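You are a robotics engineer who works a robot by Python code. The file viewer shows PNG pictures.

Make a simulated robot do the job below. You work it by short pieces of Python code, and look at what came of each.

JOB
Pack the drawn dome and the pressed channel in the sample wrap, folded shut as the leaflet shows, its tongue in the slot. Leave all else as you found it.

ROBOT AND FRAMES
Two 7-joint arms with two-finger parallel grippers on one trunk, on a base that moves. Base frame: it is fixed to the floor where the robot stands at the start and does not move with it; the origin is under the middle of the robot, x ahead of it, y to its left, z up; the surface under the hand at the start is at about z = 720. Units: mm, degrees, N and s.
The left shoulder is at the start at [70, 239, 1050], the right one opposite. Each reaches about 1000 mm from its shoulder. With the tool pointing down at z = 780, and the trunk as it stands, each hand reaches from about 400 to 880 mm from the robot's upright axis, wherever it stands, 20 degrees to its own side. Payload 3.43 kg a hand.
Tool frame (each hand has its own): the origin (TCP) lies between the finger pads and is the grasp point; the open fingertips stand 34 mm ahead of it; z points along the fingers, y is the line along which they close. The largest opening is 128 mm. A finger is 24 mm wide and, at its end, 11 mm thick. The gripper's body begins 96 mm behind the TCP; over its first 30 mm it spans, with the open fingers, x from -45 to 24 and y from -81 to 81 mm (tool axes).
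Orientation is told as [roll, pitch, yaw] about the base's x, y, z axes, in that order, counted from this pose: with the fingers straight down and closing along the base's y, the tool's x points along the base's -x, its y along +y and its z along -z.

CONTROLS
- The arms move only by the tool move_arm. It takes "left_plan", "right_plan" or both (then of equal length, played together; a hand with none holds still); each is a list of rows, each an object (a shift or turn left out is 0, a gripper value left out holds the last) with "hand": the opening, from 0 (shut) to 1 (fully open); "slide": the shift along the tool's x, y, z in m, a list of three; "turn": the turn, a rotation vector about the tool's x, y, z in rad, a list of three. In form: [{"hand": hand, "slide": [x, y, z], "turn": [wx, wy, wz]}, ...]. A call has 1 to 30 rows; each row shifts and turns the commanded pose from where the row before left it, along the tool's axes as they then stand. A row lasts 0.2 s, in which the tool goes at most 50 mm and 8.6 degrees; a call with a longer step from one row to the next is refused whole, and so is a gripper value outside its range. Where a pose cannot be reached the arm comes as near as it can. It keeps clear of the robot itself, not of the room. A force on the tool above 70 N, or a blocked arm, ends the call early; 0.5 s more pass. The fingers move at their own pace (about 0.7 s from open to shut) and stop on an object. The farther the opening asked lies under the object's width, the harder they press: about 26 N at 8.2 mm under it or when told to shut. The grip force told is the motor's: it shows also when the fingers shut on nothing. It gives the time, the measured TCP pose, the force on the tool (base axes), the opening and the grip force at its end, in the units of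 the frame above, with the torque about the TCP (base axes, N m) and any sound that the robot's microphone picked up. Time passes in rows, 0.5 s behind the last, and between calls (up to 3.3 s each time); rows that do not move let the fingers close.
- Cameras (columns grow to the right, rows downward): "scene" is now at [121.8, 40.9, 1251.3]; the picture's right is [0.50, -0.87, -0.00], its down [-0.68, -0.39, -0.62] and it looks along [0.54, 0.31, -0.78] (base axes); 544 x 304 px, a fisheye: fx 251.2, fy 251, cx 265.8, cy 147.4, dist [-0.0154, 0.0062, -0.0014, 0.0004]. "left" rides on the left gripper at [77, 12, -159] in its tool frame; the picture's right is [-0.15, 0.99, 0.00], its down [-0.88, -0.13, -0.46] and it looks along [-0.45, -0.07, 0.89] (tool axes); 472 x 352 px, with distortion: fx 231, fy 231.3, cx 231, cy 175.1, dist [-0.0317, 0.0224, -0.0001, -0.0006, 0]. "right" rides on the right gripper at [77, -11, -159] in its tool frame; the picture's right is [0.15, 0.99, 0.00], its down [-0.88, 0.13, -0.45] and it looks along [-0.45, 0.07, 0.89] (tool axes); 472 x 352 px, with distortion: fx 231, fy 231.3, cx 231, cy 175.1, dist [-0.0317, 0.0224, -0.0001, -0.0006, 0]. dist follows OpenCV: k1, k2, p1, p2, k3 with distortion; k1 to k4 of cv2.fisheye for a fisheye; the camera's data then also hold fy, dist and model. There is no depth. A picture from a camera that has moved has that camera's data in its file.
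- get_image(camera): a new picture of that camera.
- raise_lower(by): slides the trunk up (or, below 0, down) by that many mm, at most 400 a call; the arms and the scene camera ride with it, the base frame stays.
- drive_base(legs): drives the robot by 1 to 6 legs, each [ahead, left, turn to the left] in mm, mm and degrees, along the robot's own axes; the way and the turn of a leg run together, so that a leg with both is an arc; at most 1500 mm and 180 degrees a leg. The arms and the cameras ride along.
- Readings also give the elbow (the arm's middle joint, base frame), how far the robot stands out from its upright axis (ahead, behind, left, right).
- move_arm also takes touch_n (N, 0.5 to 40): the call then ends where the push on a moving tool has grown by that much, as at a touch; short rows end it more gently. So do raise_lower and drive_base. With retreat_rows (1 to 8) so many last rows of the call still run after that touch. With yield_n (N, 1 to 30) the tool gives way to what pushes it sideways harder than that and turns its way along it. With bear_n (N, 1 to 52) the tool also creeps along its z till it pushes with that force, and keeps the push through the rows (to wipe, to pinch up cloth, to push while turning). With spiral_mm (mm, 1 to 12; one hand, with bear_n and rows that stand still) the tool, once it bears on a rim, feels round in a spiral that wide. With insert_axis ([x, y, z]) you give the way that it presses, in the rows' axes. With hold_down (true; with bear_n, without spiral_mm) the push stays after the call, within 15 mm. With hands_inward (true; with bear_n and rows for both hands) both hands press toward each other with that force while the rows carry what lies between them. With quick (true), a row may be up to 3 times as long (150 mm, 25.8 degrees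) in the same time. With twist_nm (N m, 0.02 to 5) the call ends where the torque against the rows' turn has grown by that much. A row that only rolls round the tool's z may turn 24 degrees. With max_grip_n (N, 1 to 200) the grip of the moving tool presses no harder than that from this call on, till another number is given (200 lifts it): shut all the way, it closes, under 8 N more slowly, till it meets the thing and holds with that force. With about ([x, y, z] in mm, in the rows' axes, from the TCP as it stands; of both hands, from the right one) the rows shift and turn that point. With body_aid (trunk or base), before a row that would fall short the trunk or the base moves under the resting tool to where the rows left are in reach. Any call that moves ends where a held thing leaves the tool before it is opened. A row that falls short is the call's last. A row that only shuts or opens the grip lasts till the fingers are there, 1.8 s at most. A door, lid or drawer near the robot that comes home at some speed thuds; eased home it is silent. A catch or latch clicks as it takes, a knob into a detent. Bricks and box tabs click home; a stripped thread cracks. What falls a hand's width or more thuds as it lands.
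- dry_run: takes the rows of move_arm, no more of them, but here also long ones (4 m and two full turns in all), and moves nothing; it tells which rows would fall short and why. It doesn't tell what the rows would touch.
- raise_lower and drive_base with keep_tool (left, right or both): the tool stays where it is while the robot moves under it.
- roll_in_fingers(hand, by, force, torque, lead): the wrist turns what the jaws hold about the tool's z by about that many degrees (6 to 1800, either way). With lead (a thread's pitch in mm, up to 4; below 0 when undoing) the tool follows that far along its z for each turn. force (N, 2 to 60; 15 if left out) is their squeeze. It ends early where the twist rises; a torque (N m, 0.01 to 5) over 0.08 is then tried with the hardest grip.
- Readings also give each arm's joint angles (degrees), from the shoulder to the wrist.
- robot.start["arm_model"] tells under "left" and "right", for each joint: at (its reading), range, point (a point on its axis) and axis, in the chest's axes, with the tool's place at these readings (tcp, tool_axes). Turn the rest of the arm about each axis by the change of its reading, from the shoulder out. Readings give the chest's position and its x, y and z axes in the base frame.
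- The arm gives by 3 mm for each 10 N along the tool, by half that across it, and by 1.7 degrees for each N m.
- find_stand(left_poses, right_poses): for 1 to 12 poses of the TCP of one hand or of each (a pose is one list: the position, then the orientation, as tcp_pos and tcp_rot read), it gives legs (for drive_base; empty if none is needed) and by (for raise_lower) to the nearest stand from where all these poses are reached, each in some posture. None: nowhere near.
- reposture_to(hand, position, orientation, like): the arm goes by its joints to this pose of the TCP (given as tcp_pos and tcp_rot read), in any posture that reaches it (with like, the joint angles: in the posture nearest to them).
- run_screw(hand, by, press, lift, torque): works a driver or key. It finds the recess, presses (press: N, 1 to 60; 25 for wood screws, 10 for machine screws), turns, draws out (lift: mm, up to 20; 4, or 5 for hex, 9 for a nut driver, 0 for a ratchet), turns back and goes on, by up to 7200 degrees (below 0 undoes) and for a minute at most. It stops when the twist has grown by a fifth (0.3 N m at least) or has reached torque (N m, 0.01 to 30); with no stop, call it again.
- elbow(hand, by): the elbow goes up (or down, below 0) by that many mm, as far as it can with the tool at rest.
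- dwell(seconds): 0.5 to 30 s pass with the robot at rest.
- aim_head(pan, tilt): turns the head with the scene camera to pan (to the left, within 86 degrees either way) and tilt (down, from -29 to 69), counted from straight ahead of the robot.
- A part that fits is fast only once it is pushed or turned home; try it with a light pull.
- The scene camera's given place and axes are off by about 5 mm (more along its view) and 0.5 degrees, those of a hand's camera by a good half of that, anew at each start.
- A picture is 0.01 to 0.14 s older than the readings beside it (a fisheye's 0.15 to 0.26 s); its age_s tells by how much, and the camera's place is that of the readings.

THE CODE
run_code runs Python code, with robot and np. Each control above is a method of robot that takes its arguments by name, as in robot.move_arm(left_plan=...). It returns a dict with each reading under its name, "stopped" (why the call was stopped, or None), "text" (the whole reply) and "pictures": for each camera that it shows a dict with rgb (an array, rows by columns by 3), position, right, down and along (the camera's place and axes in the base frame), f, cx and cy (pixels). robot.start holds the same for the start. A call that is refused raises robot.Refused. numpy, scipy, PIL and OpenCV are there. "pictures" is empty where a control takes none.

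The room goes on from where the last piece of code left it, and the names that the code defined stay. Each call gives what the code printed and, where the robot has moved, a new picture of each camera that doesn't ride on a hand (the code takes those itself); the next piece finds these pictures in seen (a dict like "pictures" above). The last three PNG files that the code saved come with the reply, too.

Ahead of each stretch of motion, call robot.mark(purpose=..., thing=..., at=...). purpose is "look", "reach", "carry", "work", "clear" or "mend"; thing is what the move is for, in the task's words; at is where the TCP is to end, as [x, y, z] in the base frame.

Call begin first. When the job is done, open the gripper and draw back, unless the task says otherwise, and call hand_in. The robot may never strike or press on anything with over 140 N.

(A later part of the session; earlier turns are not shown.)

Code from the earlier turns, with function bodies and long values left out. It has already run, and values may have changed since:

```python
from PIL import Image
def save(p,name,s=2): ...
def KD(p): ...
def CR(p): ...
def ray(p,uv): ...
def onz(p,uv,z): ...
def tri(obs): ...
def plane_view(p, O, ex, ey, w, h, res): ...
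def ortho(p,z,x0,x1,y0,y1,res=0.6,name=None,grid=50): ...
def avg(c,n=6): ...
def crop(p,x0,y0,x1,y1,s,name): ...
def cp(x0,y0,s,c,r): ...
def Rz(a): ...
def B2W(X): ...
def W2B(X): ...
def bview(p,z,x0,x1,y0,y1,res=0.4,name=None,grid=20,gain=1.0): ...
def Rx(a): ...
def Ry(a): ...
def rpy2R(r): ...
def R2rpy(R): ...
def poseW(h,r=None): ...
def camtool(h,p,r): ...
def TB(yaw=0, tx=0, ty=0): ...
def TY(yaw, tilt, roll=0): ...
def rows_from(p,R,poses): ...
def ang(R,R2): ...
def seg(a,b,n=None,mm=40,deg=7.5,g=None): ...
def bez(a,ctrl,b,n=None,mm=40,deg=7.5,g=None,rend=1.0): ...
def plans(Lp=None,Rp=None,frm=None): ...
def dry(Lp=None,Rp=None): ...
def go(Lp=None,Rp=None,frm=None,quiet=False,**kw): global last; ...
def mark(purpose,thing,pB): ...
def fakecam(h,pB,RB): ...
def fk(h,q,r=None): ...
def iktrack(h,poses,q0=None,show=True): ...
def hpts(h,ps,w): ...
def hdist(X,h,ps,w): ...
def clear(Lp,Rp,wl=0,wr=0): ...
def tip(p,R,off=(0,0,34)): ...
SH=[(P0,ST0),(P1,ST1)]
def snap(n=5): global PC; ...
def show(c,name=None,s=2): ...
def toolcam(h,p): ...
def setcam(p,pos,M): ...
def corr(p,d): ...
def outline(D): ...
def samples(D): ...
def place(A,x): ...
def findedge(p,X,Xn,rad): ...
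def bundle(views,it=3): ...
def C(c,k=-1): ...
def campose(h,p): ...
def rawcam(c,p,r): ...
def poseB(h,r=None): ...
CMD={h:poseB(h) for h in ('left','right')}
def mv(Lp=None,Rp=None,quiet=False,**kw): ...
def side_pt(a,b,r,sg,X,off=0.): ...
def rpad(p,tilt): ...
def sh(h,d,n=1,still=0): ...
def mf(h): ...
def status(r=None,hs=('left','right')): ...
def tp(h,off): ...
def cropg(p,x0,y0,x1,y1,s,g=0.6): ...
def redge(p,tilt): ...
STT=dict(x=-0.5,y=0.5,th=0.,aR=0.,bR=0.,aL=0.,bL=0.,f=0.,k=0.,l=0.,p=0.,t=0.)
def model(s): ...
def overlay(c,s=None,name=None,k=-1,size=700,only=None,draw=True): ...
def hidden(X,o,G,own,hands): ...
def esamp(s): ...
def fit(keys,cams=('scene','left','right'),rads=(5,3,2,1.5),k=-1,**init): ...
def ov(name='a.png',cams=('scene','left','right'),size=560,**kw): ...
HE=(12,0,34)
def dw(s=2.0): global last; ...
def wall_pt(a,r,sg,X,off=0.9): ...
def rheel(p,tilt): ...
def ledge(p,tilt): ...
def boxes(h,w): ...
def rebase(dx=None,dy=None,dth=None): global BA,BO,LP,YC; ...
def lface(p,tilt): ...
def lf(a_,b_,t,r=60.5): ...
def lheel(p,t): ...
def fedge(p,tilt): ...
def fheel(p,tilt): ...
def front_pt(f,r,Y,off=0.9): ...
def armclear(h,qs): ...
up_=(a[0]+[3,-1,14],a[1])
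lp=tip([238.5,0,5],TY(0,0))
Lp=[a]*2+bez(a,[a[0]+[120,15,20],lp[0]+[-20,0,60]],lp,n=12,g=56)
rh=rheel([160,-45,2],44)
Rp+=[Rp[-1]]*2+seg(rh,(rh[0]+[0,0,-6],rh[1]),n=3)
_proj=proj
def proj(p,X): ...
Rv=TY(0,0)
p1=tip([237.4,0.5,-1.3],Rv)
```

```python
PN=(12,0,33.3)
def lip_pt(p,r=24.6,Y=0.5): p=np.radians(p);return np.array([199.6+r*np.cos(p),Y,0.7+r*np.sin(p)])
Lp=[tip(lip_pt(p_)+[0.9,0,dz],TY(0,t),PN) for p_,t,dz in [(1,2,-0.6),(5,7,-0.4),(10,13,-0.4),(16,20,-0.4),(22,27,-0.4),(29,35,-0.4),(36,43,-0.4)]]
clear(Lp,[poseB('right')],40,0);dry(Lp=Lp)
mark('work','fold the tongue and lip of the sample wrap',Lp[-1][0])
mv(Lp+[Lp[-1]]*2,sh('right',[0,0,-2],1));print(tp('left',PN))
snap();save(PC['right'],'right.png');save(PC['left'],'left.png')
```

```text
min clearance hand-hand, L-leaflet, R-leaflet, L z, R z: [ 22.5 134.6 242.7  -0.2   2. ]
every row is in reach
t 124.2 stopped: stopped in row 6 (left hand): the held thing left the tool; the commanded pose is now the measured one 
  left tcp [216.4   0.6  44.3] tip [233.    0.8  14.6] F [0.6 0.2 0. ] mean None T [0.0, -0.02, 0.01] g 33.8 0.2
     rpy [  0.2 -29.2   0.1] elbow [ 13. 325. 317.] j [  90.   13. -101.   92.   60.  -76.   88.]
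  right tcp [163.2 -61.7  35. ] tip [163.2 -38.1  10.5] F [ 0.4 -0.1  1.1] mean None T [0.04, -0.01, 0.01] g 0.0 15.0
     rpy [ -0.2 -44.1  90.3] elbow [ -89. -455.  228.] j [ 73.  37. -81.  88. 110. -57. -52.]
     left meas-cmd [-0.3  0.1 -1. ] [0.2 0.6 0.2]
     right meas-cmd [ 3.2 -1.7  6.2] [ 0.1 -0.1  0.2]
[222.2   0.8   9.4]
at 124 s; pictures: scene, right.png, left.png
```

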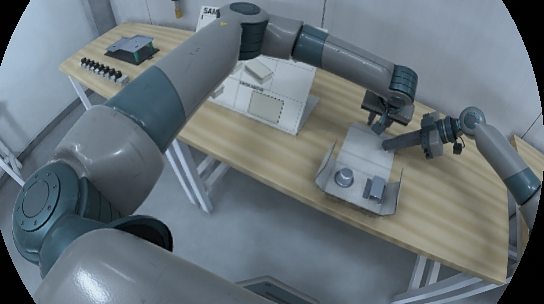

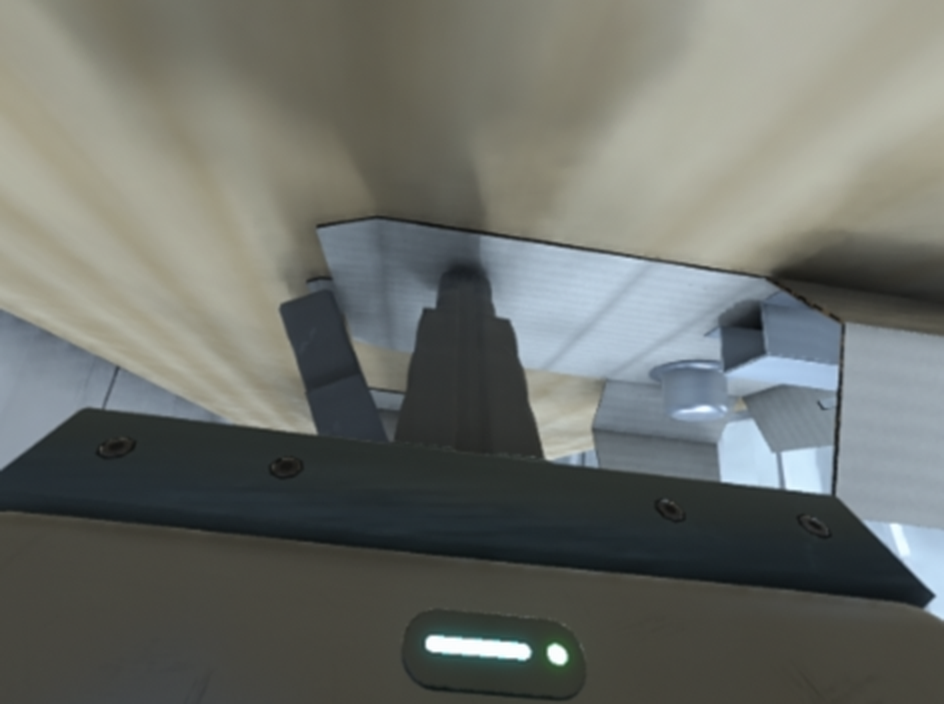

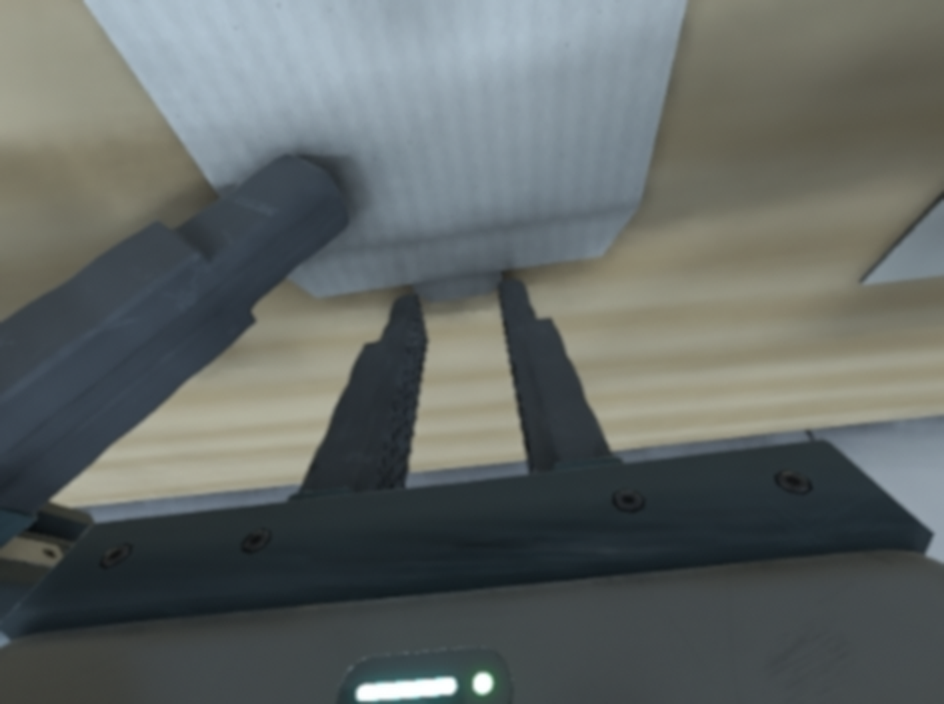

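```python
CMD={h:poseB(h) for h in CMD}
ims=[cropg(SH[k][0]['right'],130,100,200,180,9,1) for k in (-2,-1)]
Image.fromarray(np.hstack(ims)).save('a.png')
a=bview(C('right',-2),1.5,185,250,-85,0,0.12,grid=5);b=bview(C('right'),1.5,185,250,-85,0,0.12,grid=5);Image.fromarray(np.hstack([a,b])).save('b.png')
bview(C('left'),1.5,180,270,-80,80,0.15,'c.png',grid=10);
```

```text
at 124 s; pictures: a.png, b.png, c.png
```

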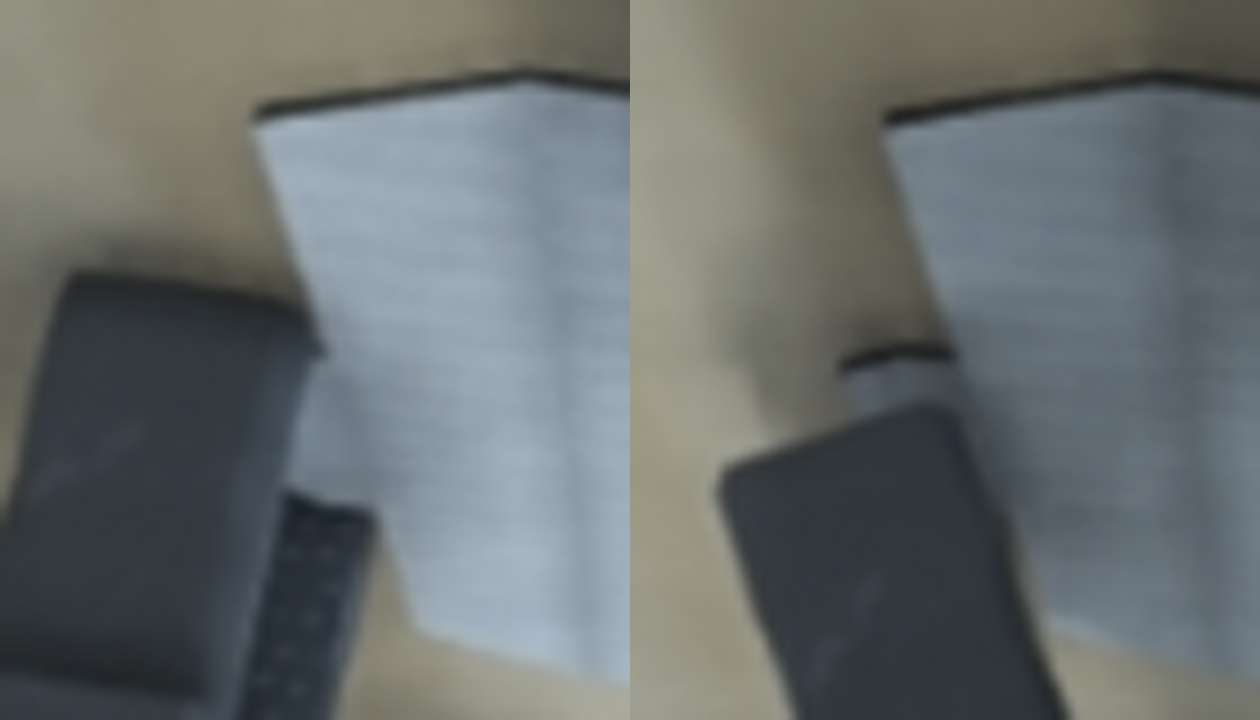

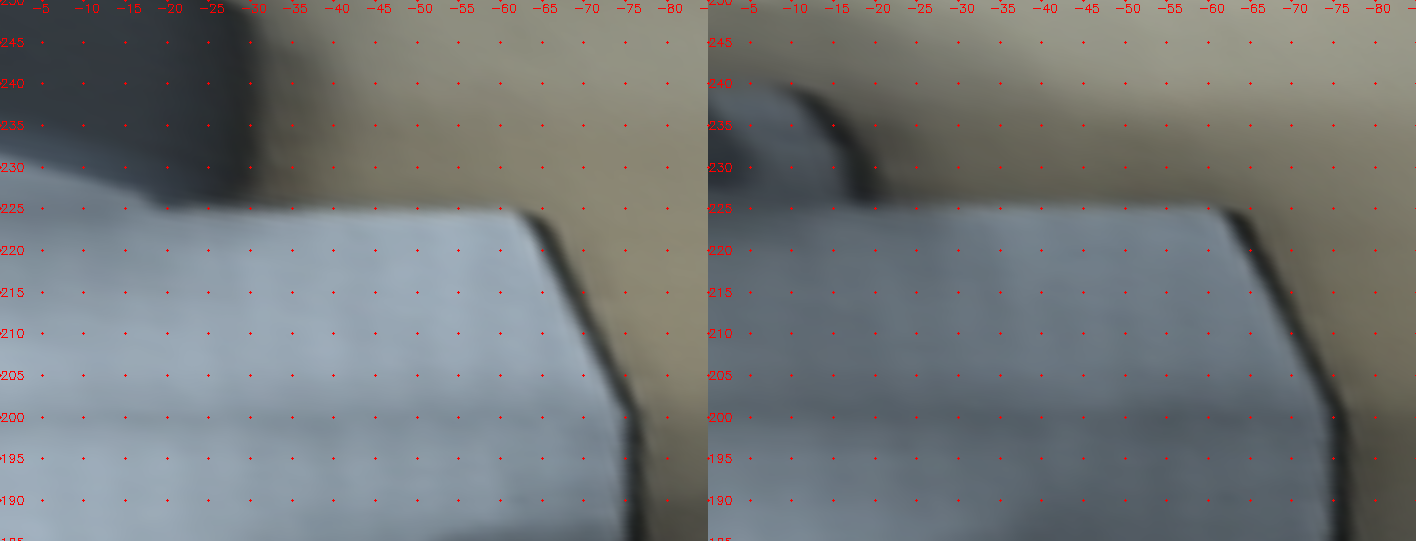

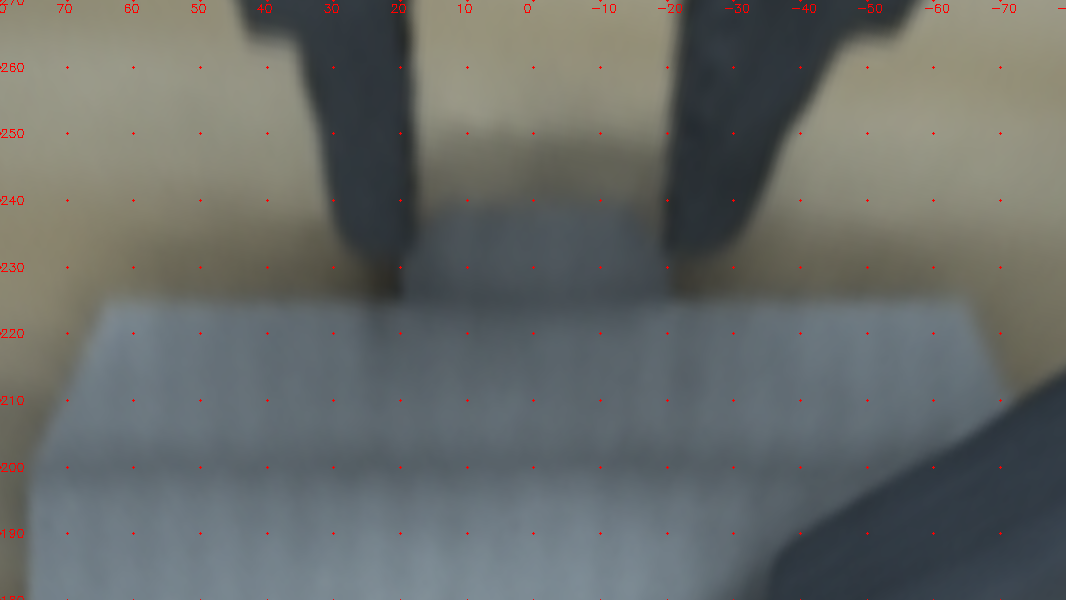

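```python
mark('mend','tongue of the sample wrap',p1[0])
R2=TY(0,2)
q1=tip([226.2,0.3,4.5],R2,PN);q2=tip([225.4,0.3,-2.6],R2,PN)
Lp=seg(CMD['left'],q1,n=4,g=48)+seg(q1,q2,n=2,g=48);Lp+=[Lp[-1]]*3
mv(Lp,sh('right',[0,0,-5],3));print(tp('left',PN))
mv(Lp=[(q2[0],R2,32)]*3,max_grip_n=14);print(tp('left',PN))
snap();bview(C('left'),1.5,180,270,-80,80,0.15,'b.png',grid=10);
```

```text
t 126.1 stopped: None 
  left tcp [238.1   1.1  34. ] tip [239.2   1.1  -0. ] F [-0.9  1.4  4.6] mean [-0.65, 0.59, 3.37] T [0.07, 0.1, 0.02] g 47.7 0.4
     rpy [ 0.1 -1.9  0. ] elbow [ 16. 265. 300.] j [ 87.   6. -93.  61.  88. -84.  57.]
  right tcp [162.1 -63.6  33.8] tip [162.3 -39.8   9.4] F [ 0.2 -0.4 10.2] mean [0.39, 0.34, 8.82] T [0.12, -0.01, 0.0] g 0.0 14.9
     rpy [ -0.6 -44.3  90.6] elbow [ -87. -456.  224.] j [ 73.  37. -81.  88. 110. -57. -53.]
     left meas-cmd [1.9 0.8 2.9] [0.1 0.1 0. ]
     right meas-cmd [-1.1 -1.9  3.8] [ 0.3 -0.3 -0. ]
[227.2   1.1   0.3]
t 127.3 stopped: None 
  left tcp [236.7   0.6  33.6] tip [237.9   0.6  -0.4] F [-0.3  0.   4.6] mean [-0.8, 0.21, 3.87] T [0.09, 0.05, -0.03] g 39.2 12.3
     rpy [ 0.  -2.1 -0.1] elbow [ 17. 266. 302.] j [ 87.   6. -93.  61.  87. -84.  57.]
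  right tcp [162.1 -63.6  33.7] tip [162.2 -39.8   9.4] F [0.  0.1 9.1] mean [0.01, 0.23, 9.02] T [0.15, -0.02, -0.05] g 0.0 15.0
     left meas-cmd [0.4 0.3 2.5] [ 0.  -0.1 -0.1]
[225.9   0.6  -0.1]
at 127 s; pictures: scene, b.png
```

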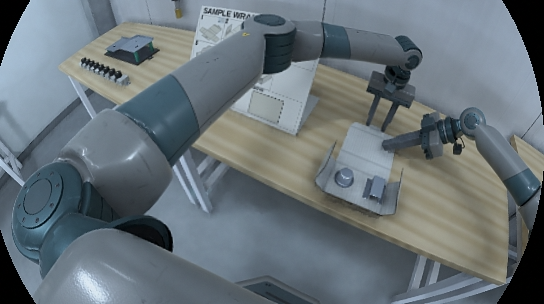

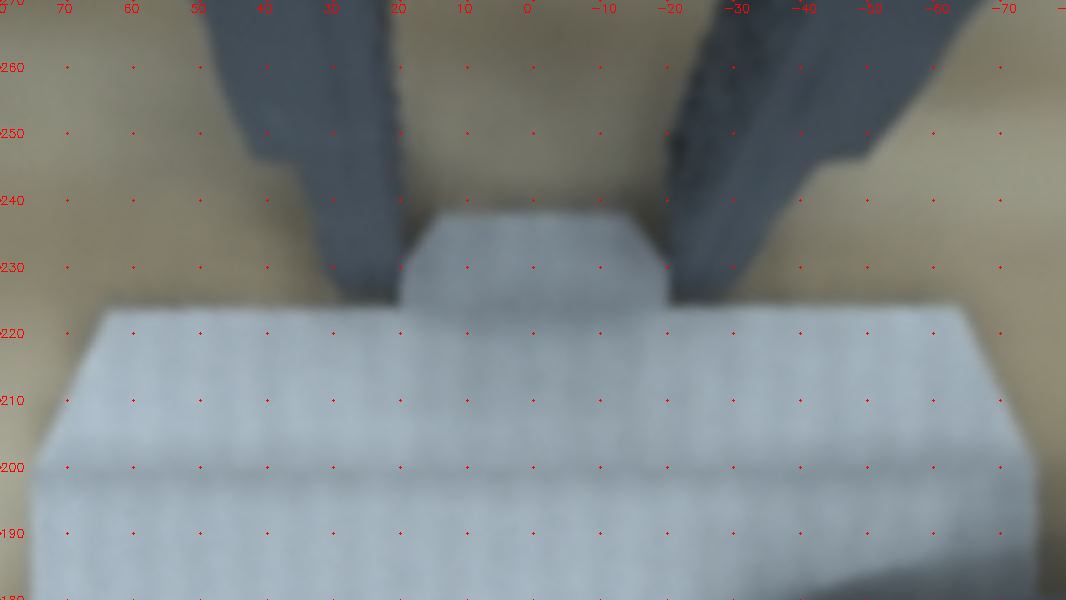

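```python
Lp=[tip(lip_pt(p_,r_,0.3)+[0,0,-0.3],TY(0,t),PN) for p_,t,r_ in [(7,10,24.4),(18,18.4,24.2),(29,26.8,24.2),(40,35.2,24.3),(51,43,24.4)]]
mark('work','fold the tongue and lip of the sample wrap',Lp[-1][0])
mv(Lp=Lp);print(tp('left',PN))
snap();save(PC['right'],'right.png');save(PC['left'],'left.png')
```

```text
t 129.5 stopped: stopped in row 5 (left hand): the held thing left the tool; the commanded pose is now the measured one 
  left tcp [200.3  -0.6  54. ] tip [223.6  -0.6  29.1] F [-0.5  0.6  0.6] mean None T [-0.01, 0.0, 0.0] g 31.6 0.0
     rpy [ -0.1 -43.1   0.1] elbow [ 13. 323. 326.] j [  91.   14. -106.  103.   43.  -80.  102.]
  right tcp [161.5 -63.1  34.8] tip [161.4 -39.2  10.6] F [-0.8 -0.9  1. ] mean None T [0.03, -0.02, -0.03] g 0.0 14.8
     left meas-cmd [-0.7 -0.9  2.1] [-0.1 -0.1  0. ]
[214.3  -0.6  21.4]
at 129 s; pictures: scene, right.png, left.png
```

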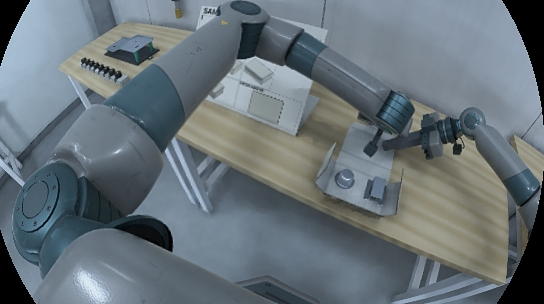

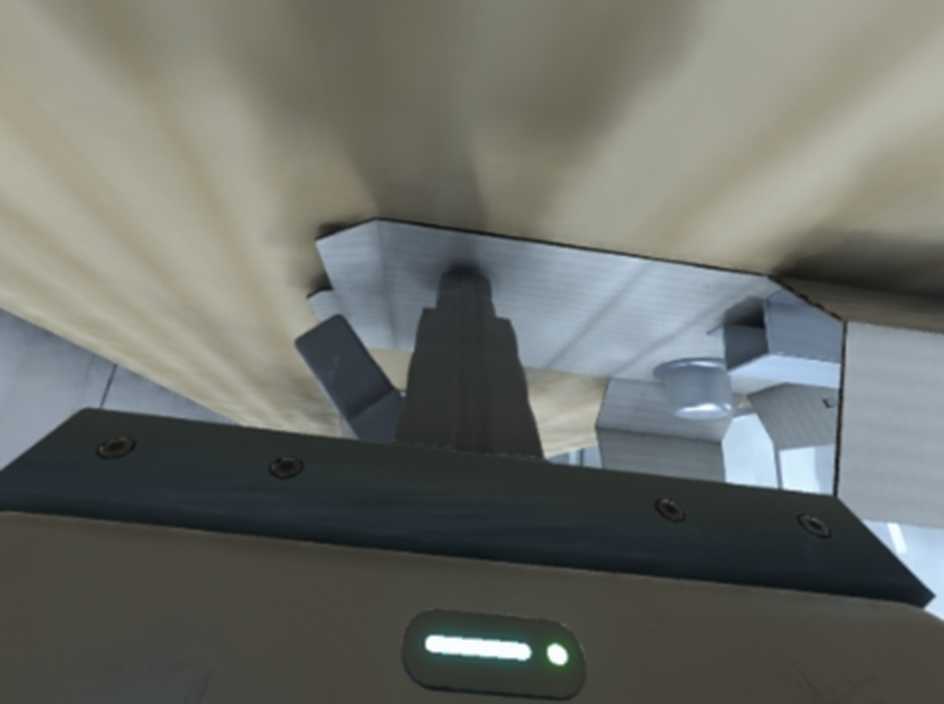

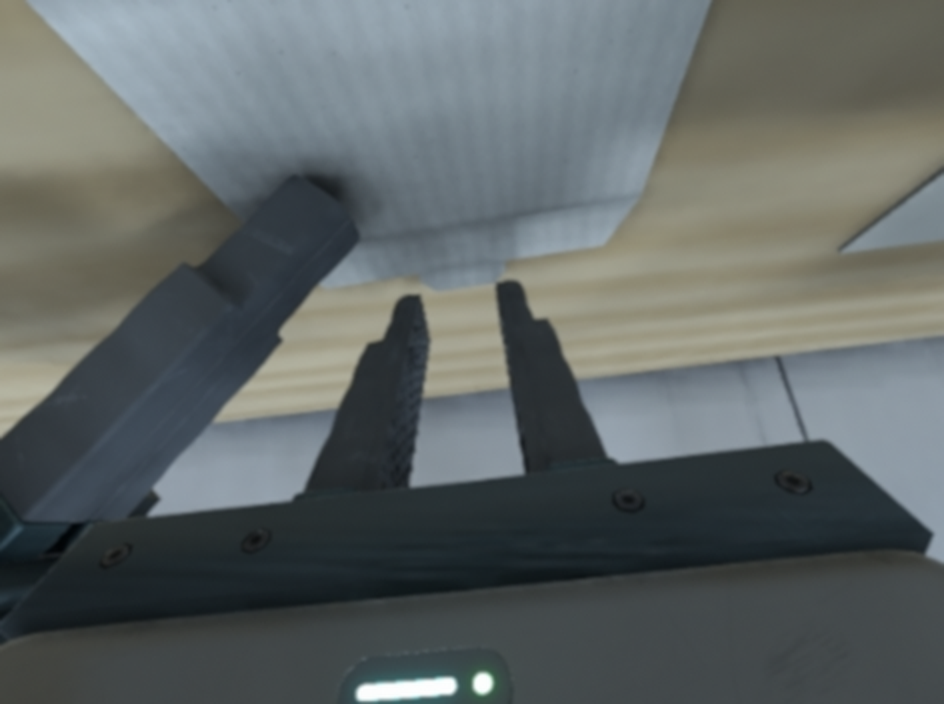

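```python
CMD={h:poseB(h) for h in CMD}
fit(['x','y','th','p','t'],cams=('right',),p=12,t=4,rads=(4,3,2,1.5))
fit(['x','y','th','p','t'],cams=('left',),rads=(3,2,1.5))
fit(['x','y','th','p','t'],cams=('left','right'),rads=(2,1.5));ov(only=['lid','lip','tongue']);print(model(STT)['tongue'])
```

```text
fit {'x': (-1.2, 0.3), 'y': (-1.9, 0.4), 'th': (1.1, 0.2), 'p': (13.5, 1.8), 't': (-1.7, 9.5)} [190] med 0.34
fit {'x': (2.3, 0.6), 'y': (-1.7, 1.0), 'th': (0.9, 0.4), 'p': (11.7, 1.2), 't': (-1.7, 10.0)} [47] med 0.09
fit {'x': (-0.8, 0.3), 'y': (-1.7, 0.4), 'th': (0.9, 0.1), 'p': (16.5, 0.9), 't': (-12.8, 4.2)} [47, 188] med 0.3
[[221.4  22.3   8. ]
 [227.4  22.4   8.4]
 [235.7  16.5   8.9]
 [236.1 -12.5   8.9]
 [228.1 -18.6   8.4]
 [222.1 -18.7   8. ]]
at 129 s; pictures: a.png
```

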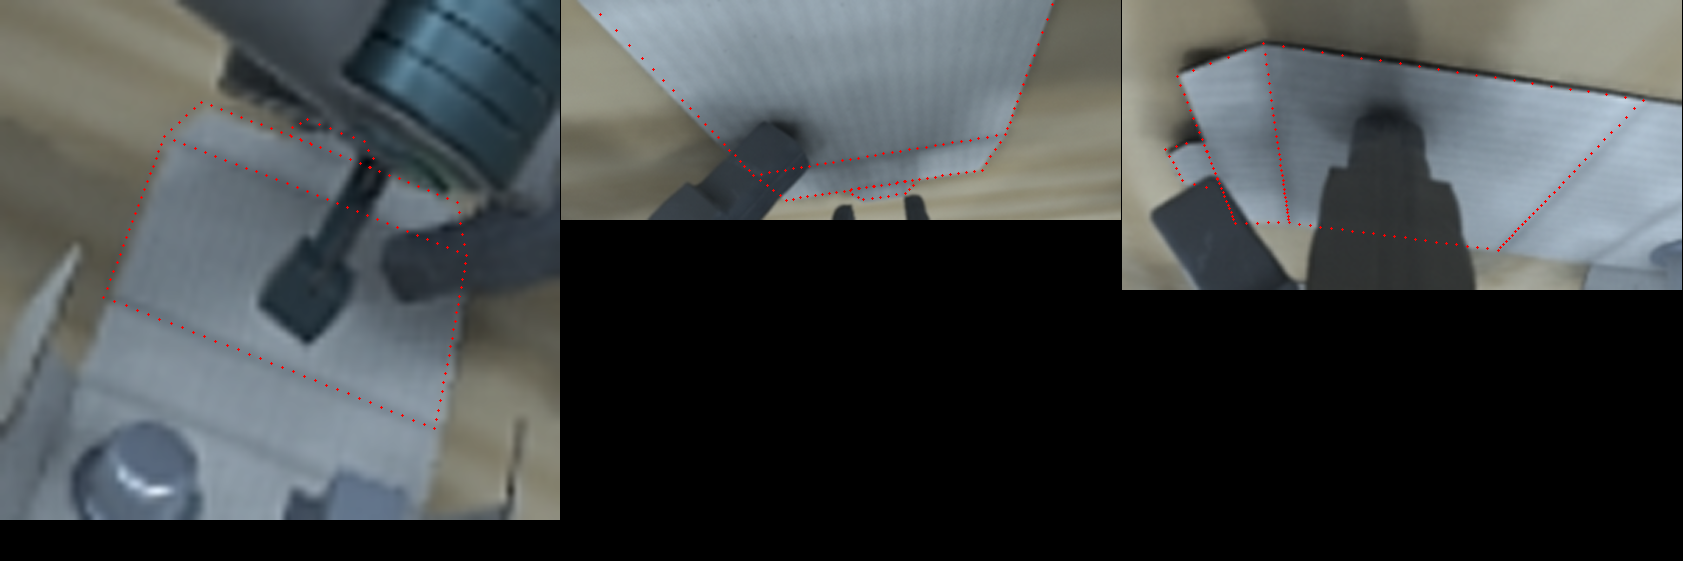

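```python
STT.update(x=0.3,p=13,t=0)
def lb(x,z,t=0,y=1.8): return tip([x,y,z],TY(0,t),HE)
q1=lb(242,14,-2)
Lp=bez(CMD['left'],[q1[0]+[-5,0,14]],q1,n=6,g=0)+[lb(242,4,-6),lb(240,3.5,-7)]
Lp+=[lb(x,z,t) for x,z,t in [(236.3,4,-7),(234.5,7,-7),(231.5,11,-6),(227,15,-4),(222.3,17,-1)]]
armclear('left',iktrack('left',[Lp[7]]));dry(Lp=Lp)
mark('work','fold the tongue of the sample wrap',lb(216,3.5)[0])
mv(Lp+[Lp[-1]]*2,sh('right',[0,0,-6],3),max_grip_n=200);print(tp('left',HE))
snap();fit(['p','t'],cams=('right',),p=22,t=70,rads=(4,3,2,1.5));ov(only=['lid','lip','tongue']);Image.fromarray(cropg(PC['right']['rgb'] is not None and PC['right'],120,95,220,195,9,1)).save('b.png')
```

```text
left err 0.0 0.0 q [ 87.  -3. -95.  37.  97. -90.  41.] elbow [ 11. 198. 300.] wrist [285.   2. 270.]
left arm axis to leaflet [113.]
every row is in reach
t 132.5 stopped: None 
  left tcp [235.3   2.   49.6] tip [234.8   2.2  15.6] F [2.2 0.4 1. ] mean [3.09, -0.12, 1.23] T [-0.01, -0.07, 0.0] g 0.0 18.3
     rpy [0.3 0.8 0.2] elbow [ 16. 256. 317.] j [ 90.   5. -96.  58.  93. -85.  55.]
  right tcp [161.9 -60.5  34.4] tip [161.7 -36.5  10.4] F [-4.2  0.3 11. ] mean [-3.91, -0.4, 11.93] T [0.19, 0.12, 0.04] g 0.0 14.6
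     rpy [ -0.1 -45.   90.6] elbow [ -87. -456.  219.] j [ 73.  37. -80.  88. 110. -58. -53.]
     left meas-cmd [ 0.4  0.2 -1.2] [ 0.3 -0.2  0.2]
     right meas-cmd [0.4 2.6 5.6] [ 0.4 -0.   0.1]
[222.8   2.2  15.8]
fit {'p': (29.2, 1.7), 't': (59.7, 5.1)} [205] med 0.88
at 133 s; pictures: scene, a.png, b.png
```

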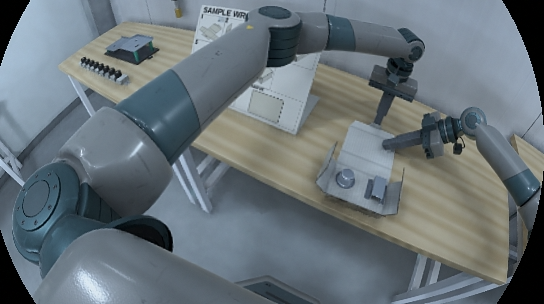

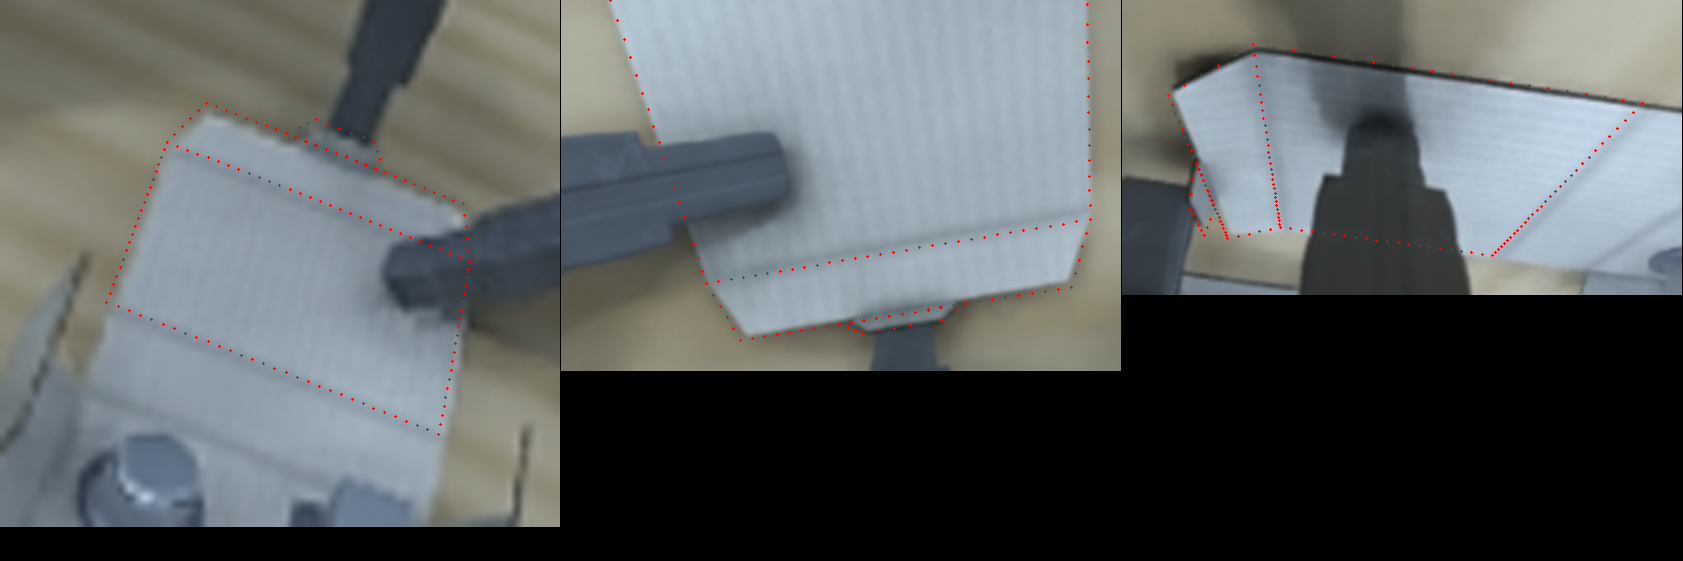

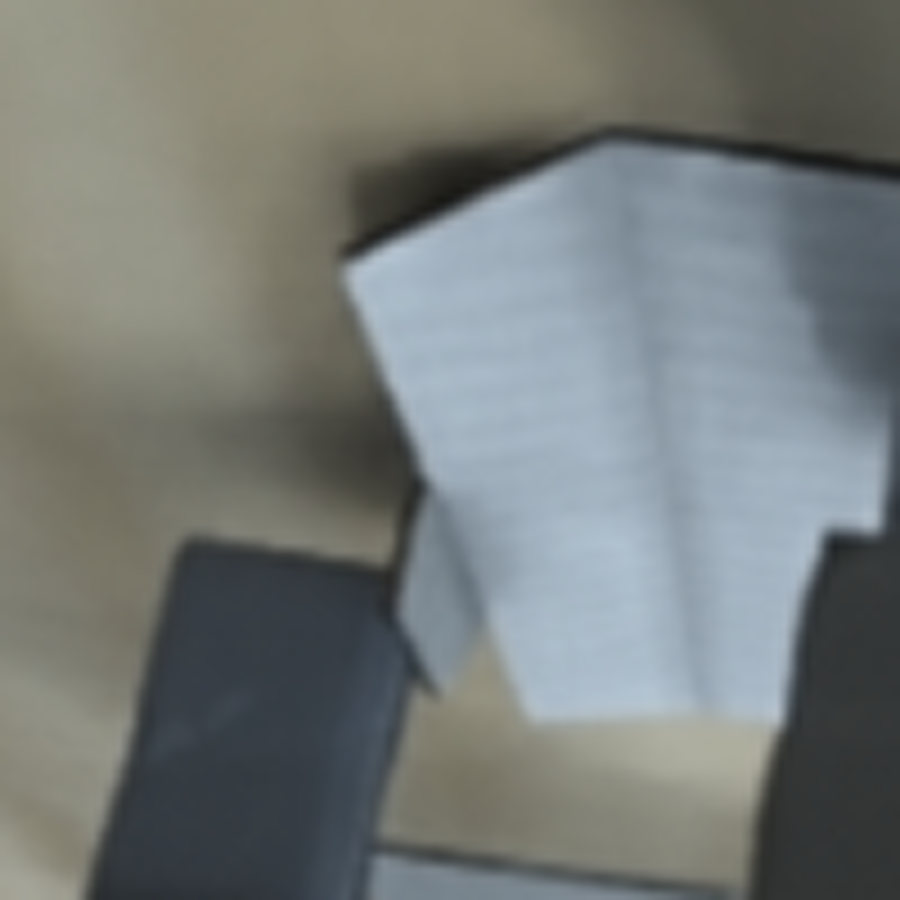

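```python
fit(['x','y','th','p','t'],cams=('right','left'),p=24,t=57,rads=(3,2,1.5))
def tg_pt(p,t,r,off=0.6):
    p=np.radians(p);d=p+np.radians(t);return (199+STT['x']+24.6*np.cos(p)+r*np.cos(d)+off*np.sin(d),0.8+24.6*np.sin(p)+r*np.sin(d)-off*np.cos(d))
way=[tg_pt(*q) for q in [(24,75,8),(21,98,8.5),(15,122,9),(8,146,9),(2,162,9),(0,169,9)]];print(np.round(way,1))
Lp=[lb(x,z+0.6,t) for (x,z),t in zip(way,(0,2,5,9,12,14))]
mv(Lp=Lp+[Lp[-1]]*3);print(tp('left',HE))
snap();ov(only=['lid','lip','tongue'],draw=False);Image.fromarray(cropg(PC['right'],120,95,220,195,9,1)).save('b.png')
```

```text
fit {'x': (-1.7, 0.2), 'y': (-2.3, 0.5), 'th': (1.1, 0.2), 'p': (26.0, 1.7), 't': (61.0, 5.3)} [233, 77] med 0.69
[[219.1  18.8]
 [216.7  17.3]
 [214.9  13.7]
 [213.9   8.7]
 [213.4   4.7]
 [213.2   3.1]]
t 134.4 stopped: None 
  left tcp [215.7   1.3  39.4] tip [224.    1.2   6.4] F [1.6 0.9 1.2] mean [1.35, 0.88, 1.73] T [0.02, -0.02, 0.02] g 0.0 18.5
     rpy [ -0.1 -14.2  -0.2] elbow [ 15. 307. 323.] j [  91.   11. -100.   81.   79.  -76.   73.]
  right tcp [161.9 -60.5  34.4] tip [161.7 -36.5  10.3] F [-4.2 -0.4 10.4] mean [-3.75, -0.32, 11.46] T [0.2, 0.13, 0.08] g 0.0 14.5
     left meas-cmd [-0.9 -0.5 -0.2] [-0.1 -0.2 -0.2]
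[212.4   1.2   3.5]
at 134 s; pictures: scene, a.png, b.png
```

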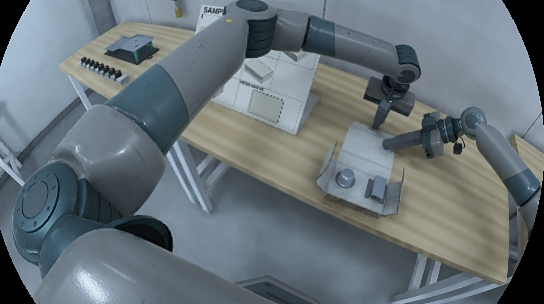

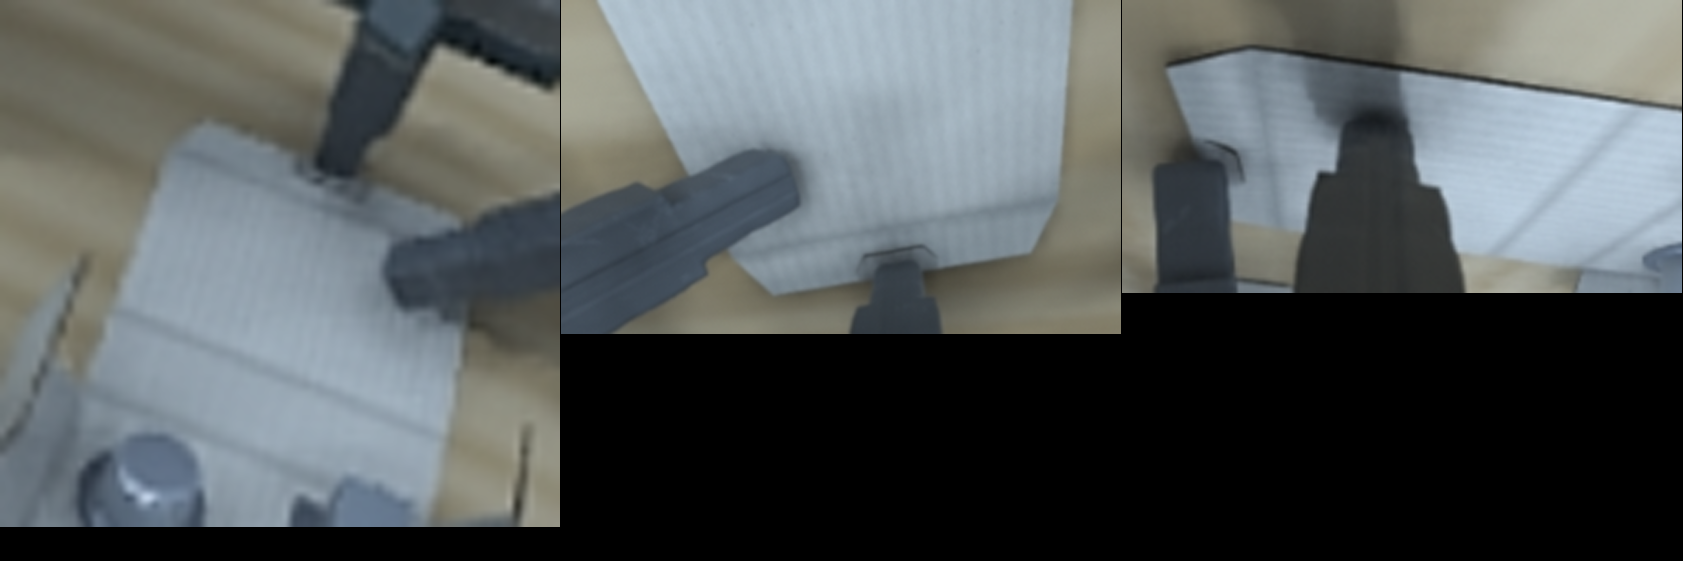

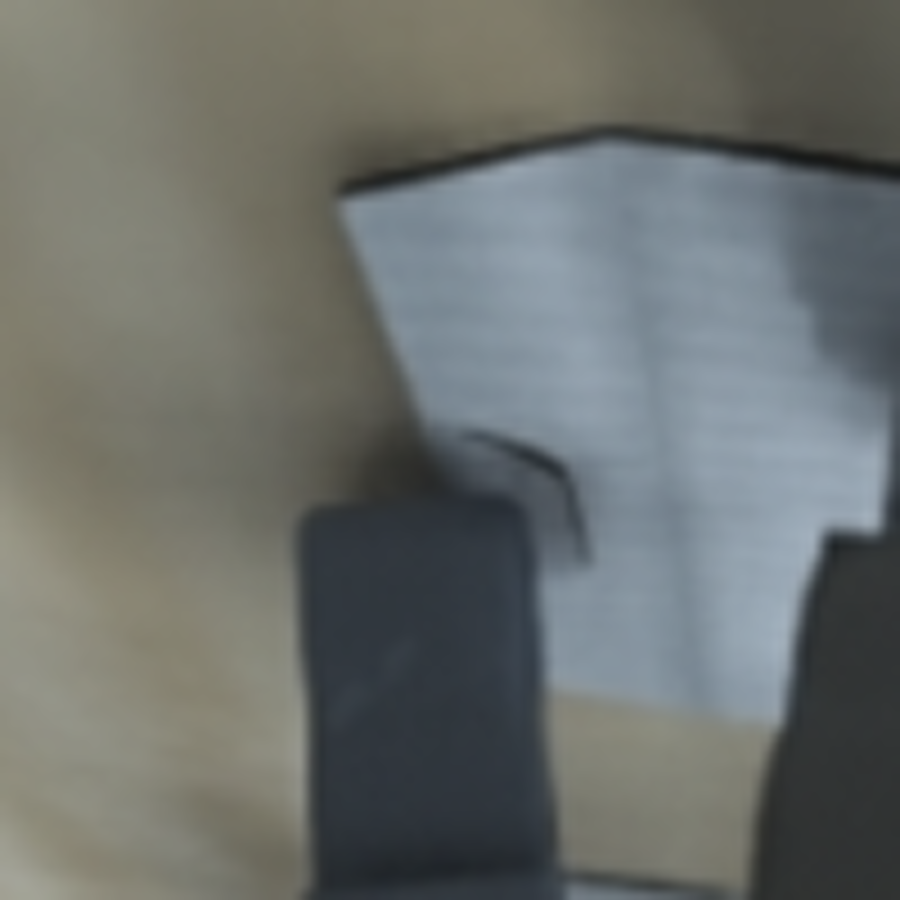

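```python
fit(['p','t'],cams=('right','left'),p=4,t=160,rads=(2,1.5))
Lp=[lb(x,z,t) for x,z,t in [(213.2,2.2,14),(213.2,2.2,14),(214.5,7,9),(219,11,3),(226,10,-3),(229.5,4,-6),(228.5,2.6,-6)]]
mv(Lp=Lp+[Lp[-1]]*2);print(tp('left',HE))
snap();fit(['x','y','th','p','t'],cams=('right','left'),p=8,t=85,rads=(4,3,2,1.5));ov(only=['lid','lip','tongue']);Image.fromarray(np.hstack([cropg(PC['right'],120,95,220,195,8,1),cropg(PC['left'],180,90,280,190,8,1)])).save('b.png')
```

```text
fit {'p': (1.7, 1.0), 't': (173.9, 4.2)} [200, 34] med 0.94
t 136.3 stopped: None 
  left tcp [245.9   2.3  33.9] tip [242.3   2.5   0.1] F [0.4 0.5 2.9] mean [0.76, -0.04, 2.41] T [-0.04, -0.03, 0.02] g 0.0 18.5
     rpy [ 0.2  6.  -0.1] elbow [ 14. 225. 302.] j [ 87.   0. -94.  46.  95. -89.  47.]
  right tcp [161.8 -60.5  34.4] tip [161.7 -36.5  10.3] F [-2.6  1.  11.9] mean [-3.7, 0.23, 10.27] T [0.18, 0.12, 0.08] g 0.0 15.5
     left meas-cmd [ 1.9  0.5 -1.3] [ 0.2  0.  -0.1]
[230.4   2.5   1.3]
fit {'x': (-1.0, 0.3), 'y': (-2.3, 0.5), 'th': (1.3, 0.2), 'p': (10.2, 2.2), 't': (92.5, 3.5)} [223, 79] med 0.72
at 136 s; pictures: scene, a.png, b.png
```

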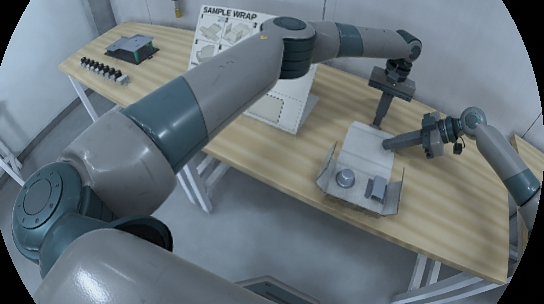

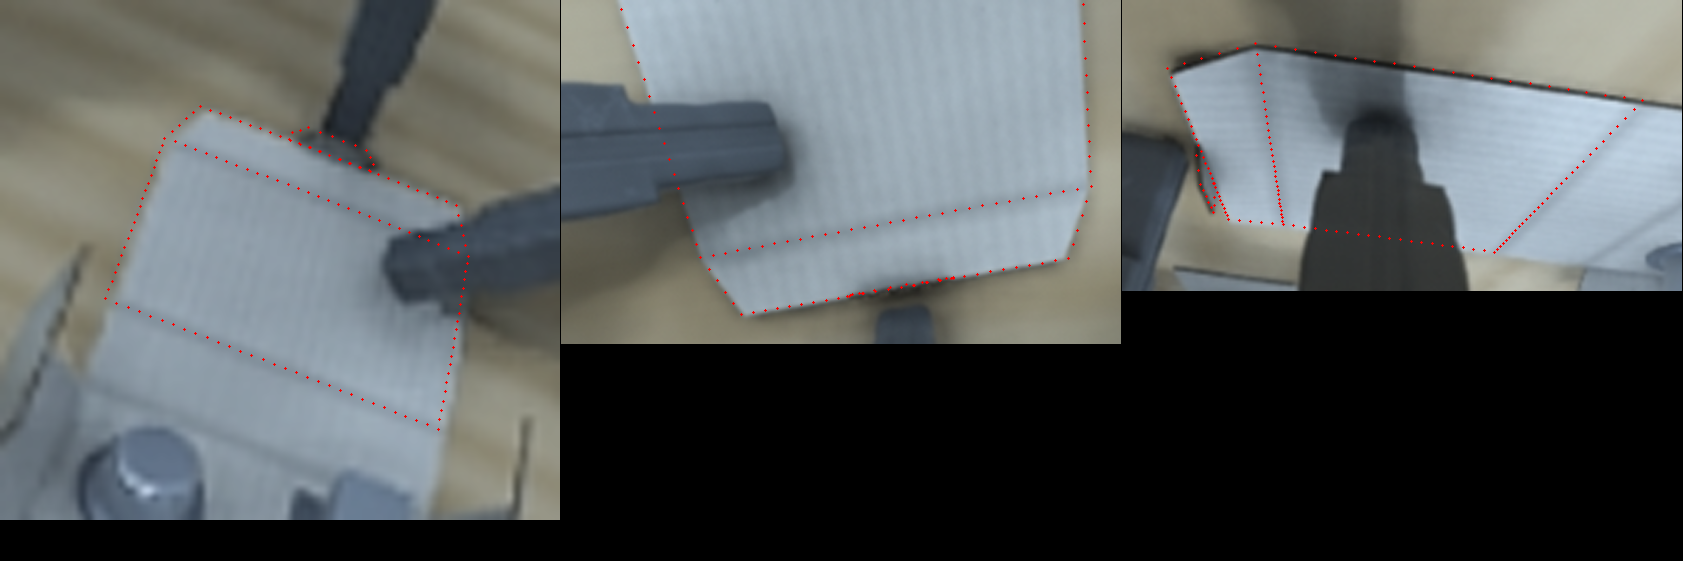

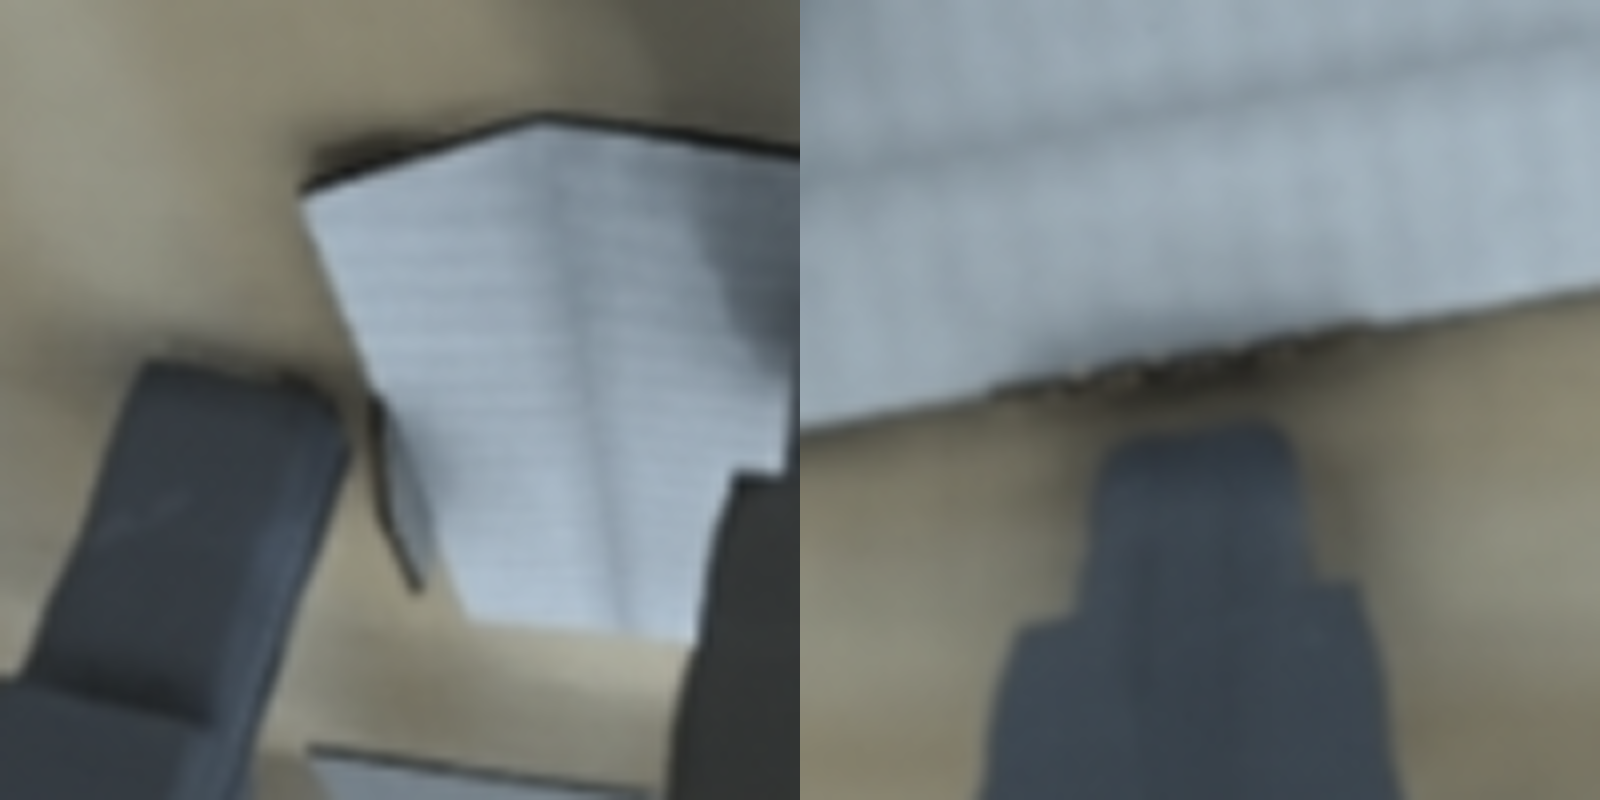

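```python
mark('work','fold the lip of the sample wrap',lb(188,18)[0])
Lp=[lb(x,z,t,2.3) for x,z,t in [(223,3.0,-6),(220.3,3.2,-6),(219.2,6,-7),(217,10.4,-7),(213.4,14.9,-6),(208.2,18.5,-4)]]
mv(Lp=Lp);print(tp('left',HE))
snap();fit(['x','y','th','p','t'],cams=('right','left'),p=60,t=90,rads=(6,4,3,2,1.5))
if STT['p']>48 and STT['t']<110:
    Lp=[lb(x,z,t,2.3) for x,z,t in [(202,20.5,-2),(195.5,20.6,0),(188.7,18.2,0),(188.7,18.2,0)]]
    mv(Lp=Lp);print(tp('left',HE))
    snap();fit(['x','y','th','p','t'],cams=('right','left'),p=120,t=90,rads=(4,3,2,1.5))
ov(only=['lid','lip','tongue']);Image.fromarray(np.hstack([cropg(PC['right'],120,95,220,195,8,1),cropg(PC['left'],180,90,280,190,8,1)])).save('b.png')
```

```text
t 138.1 stopped: None 
  left tcp [224.9   0.8  51.1] tip [223.    0.8  17.2] F [ 5.4 -0.3 -0.8] mean None T [-0.0, -0.15, 0.0] g 0.0 18.2
     rpy [ 0.1  3.3 -0. ] elbow [ 14. 260. 318.] j [ 90.   5. -96.  59.  96. -87.  55.]
  right tcp [161.8 -60.6  34.3] tip [161.6 -36.5  10.3] F [-3.8  0.5 12.1] mean None T [0.22, 0.16, 0.07] g 0.0 14.8
     left meas-cmd [ 2.4 -1.5 -0.4] [ 0.1 -0.7 -0. ]
[211.    0.8  17.9]
fit {'x': (-1.4, 0.3), 'y': (-4.3, 0.4), 'th': (1.3, 0.2), 'p': (58.9, 1.1), 't': (86.7, 2.4)} [202, 82] med 0.5
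t 139.1 stopped: None 
  left tcp [201.1   1.1  51.7] tip [201.3   1.2  17.7] F [3.5 0.9 1.6] mean None T [-0.01, -0.11, -0.01] g 0.0 18.0
     rpy [ 0.1 -0.3  0.2] elbow [ 12. 287. 322.] j [ 91.   9. -96.  70.  92. -84.  63.]
  right tcp [161.7 -60.5  34.4] tip [161.5 -36.5  10.3] F [-4.2 -0.6 12. ] mean None T [0.19, 0.13, 0.06] g 0.0 15.1
     left meas-cmd [ 0.4 -1.2 -0.5] [ 0.1 -0.3  0.2]
[189.3   1.1  17.6]
fit {'x': (-3.3, 0.3), 'y': (-5.0, 0.4), 'th': (1.5, 0.1), 'p': (110.1, 0.9), 't': (88.4, 10.8)} [199, 99] med 0.8
at 139 s; pictures: scene, a.png, b.png
```

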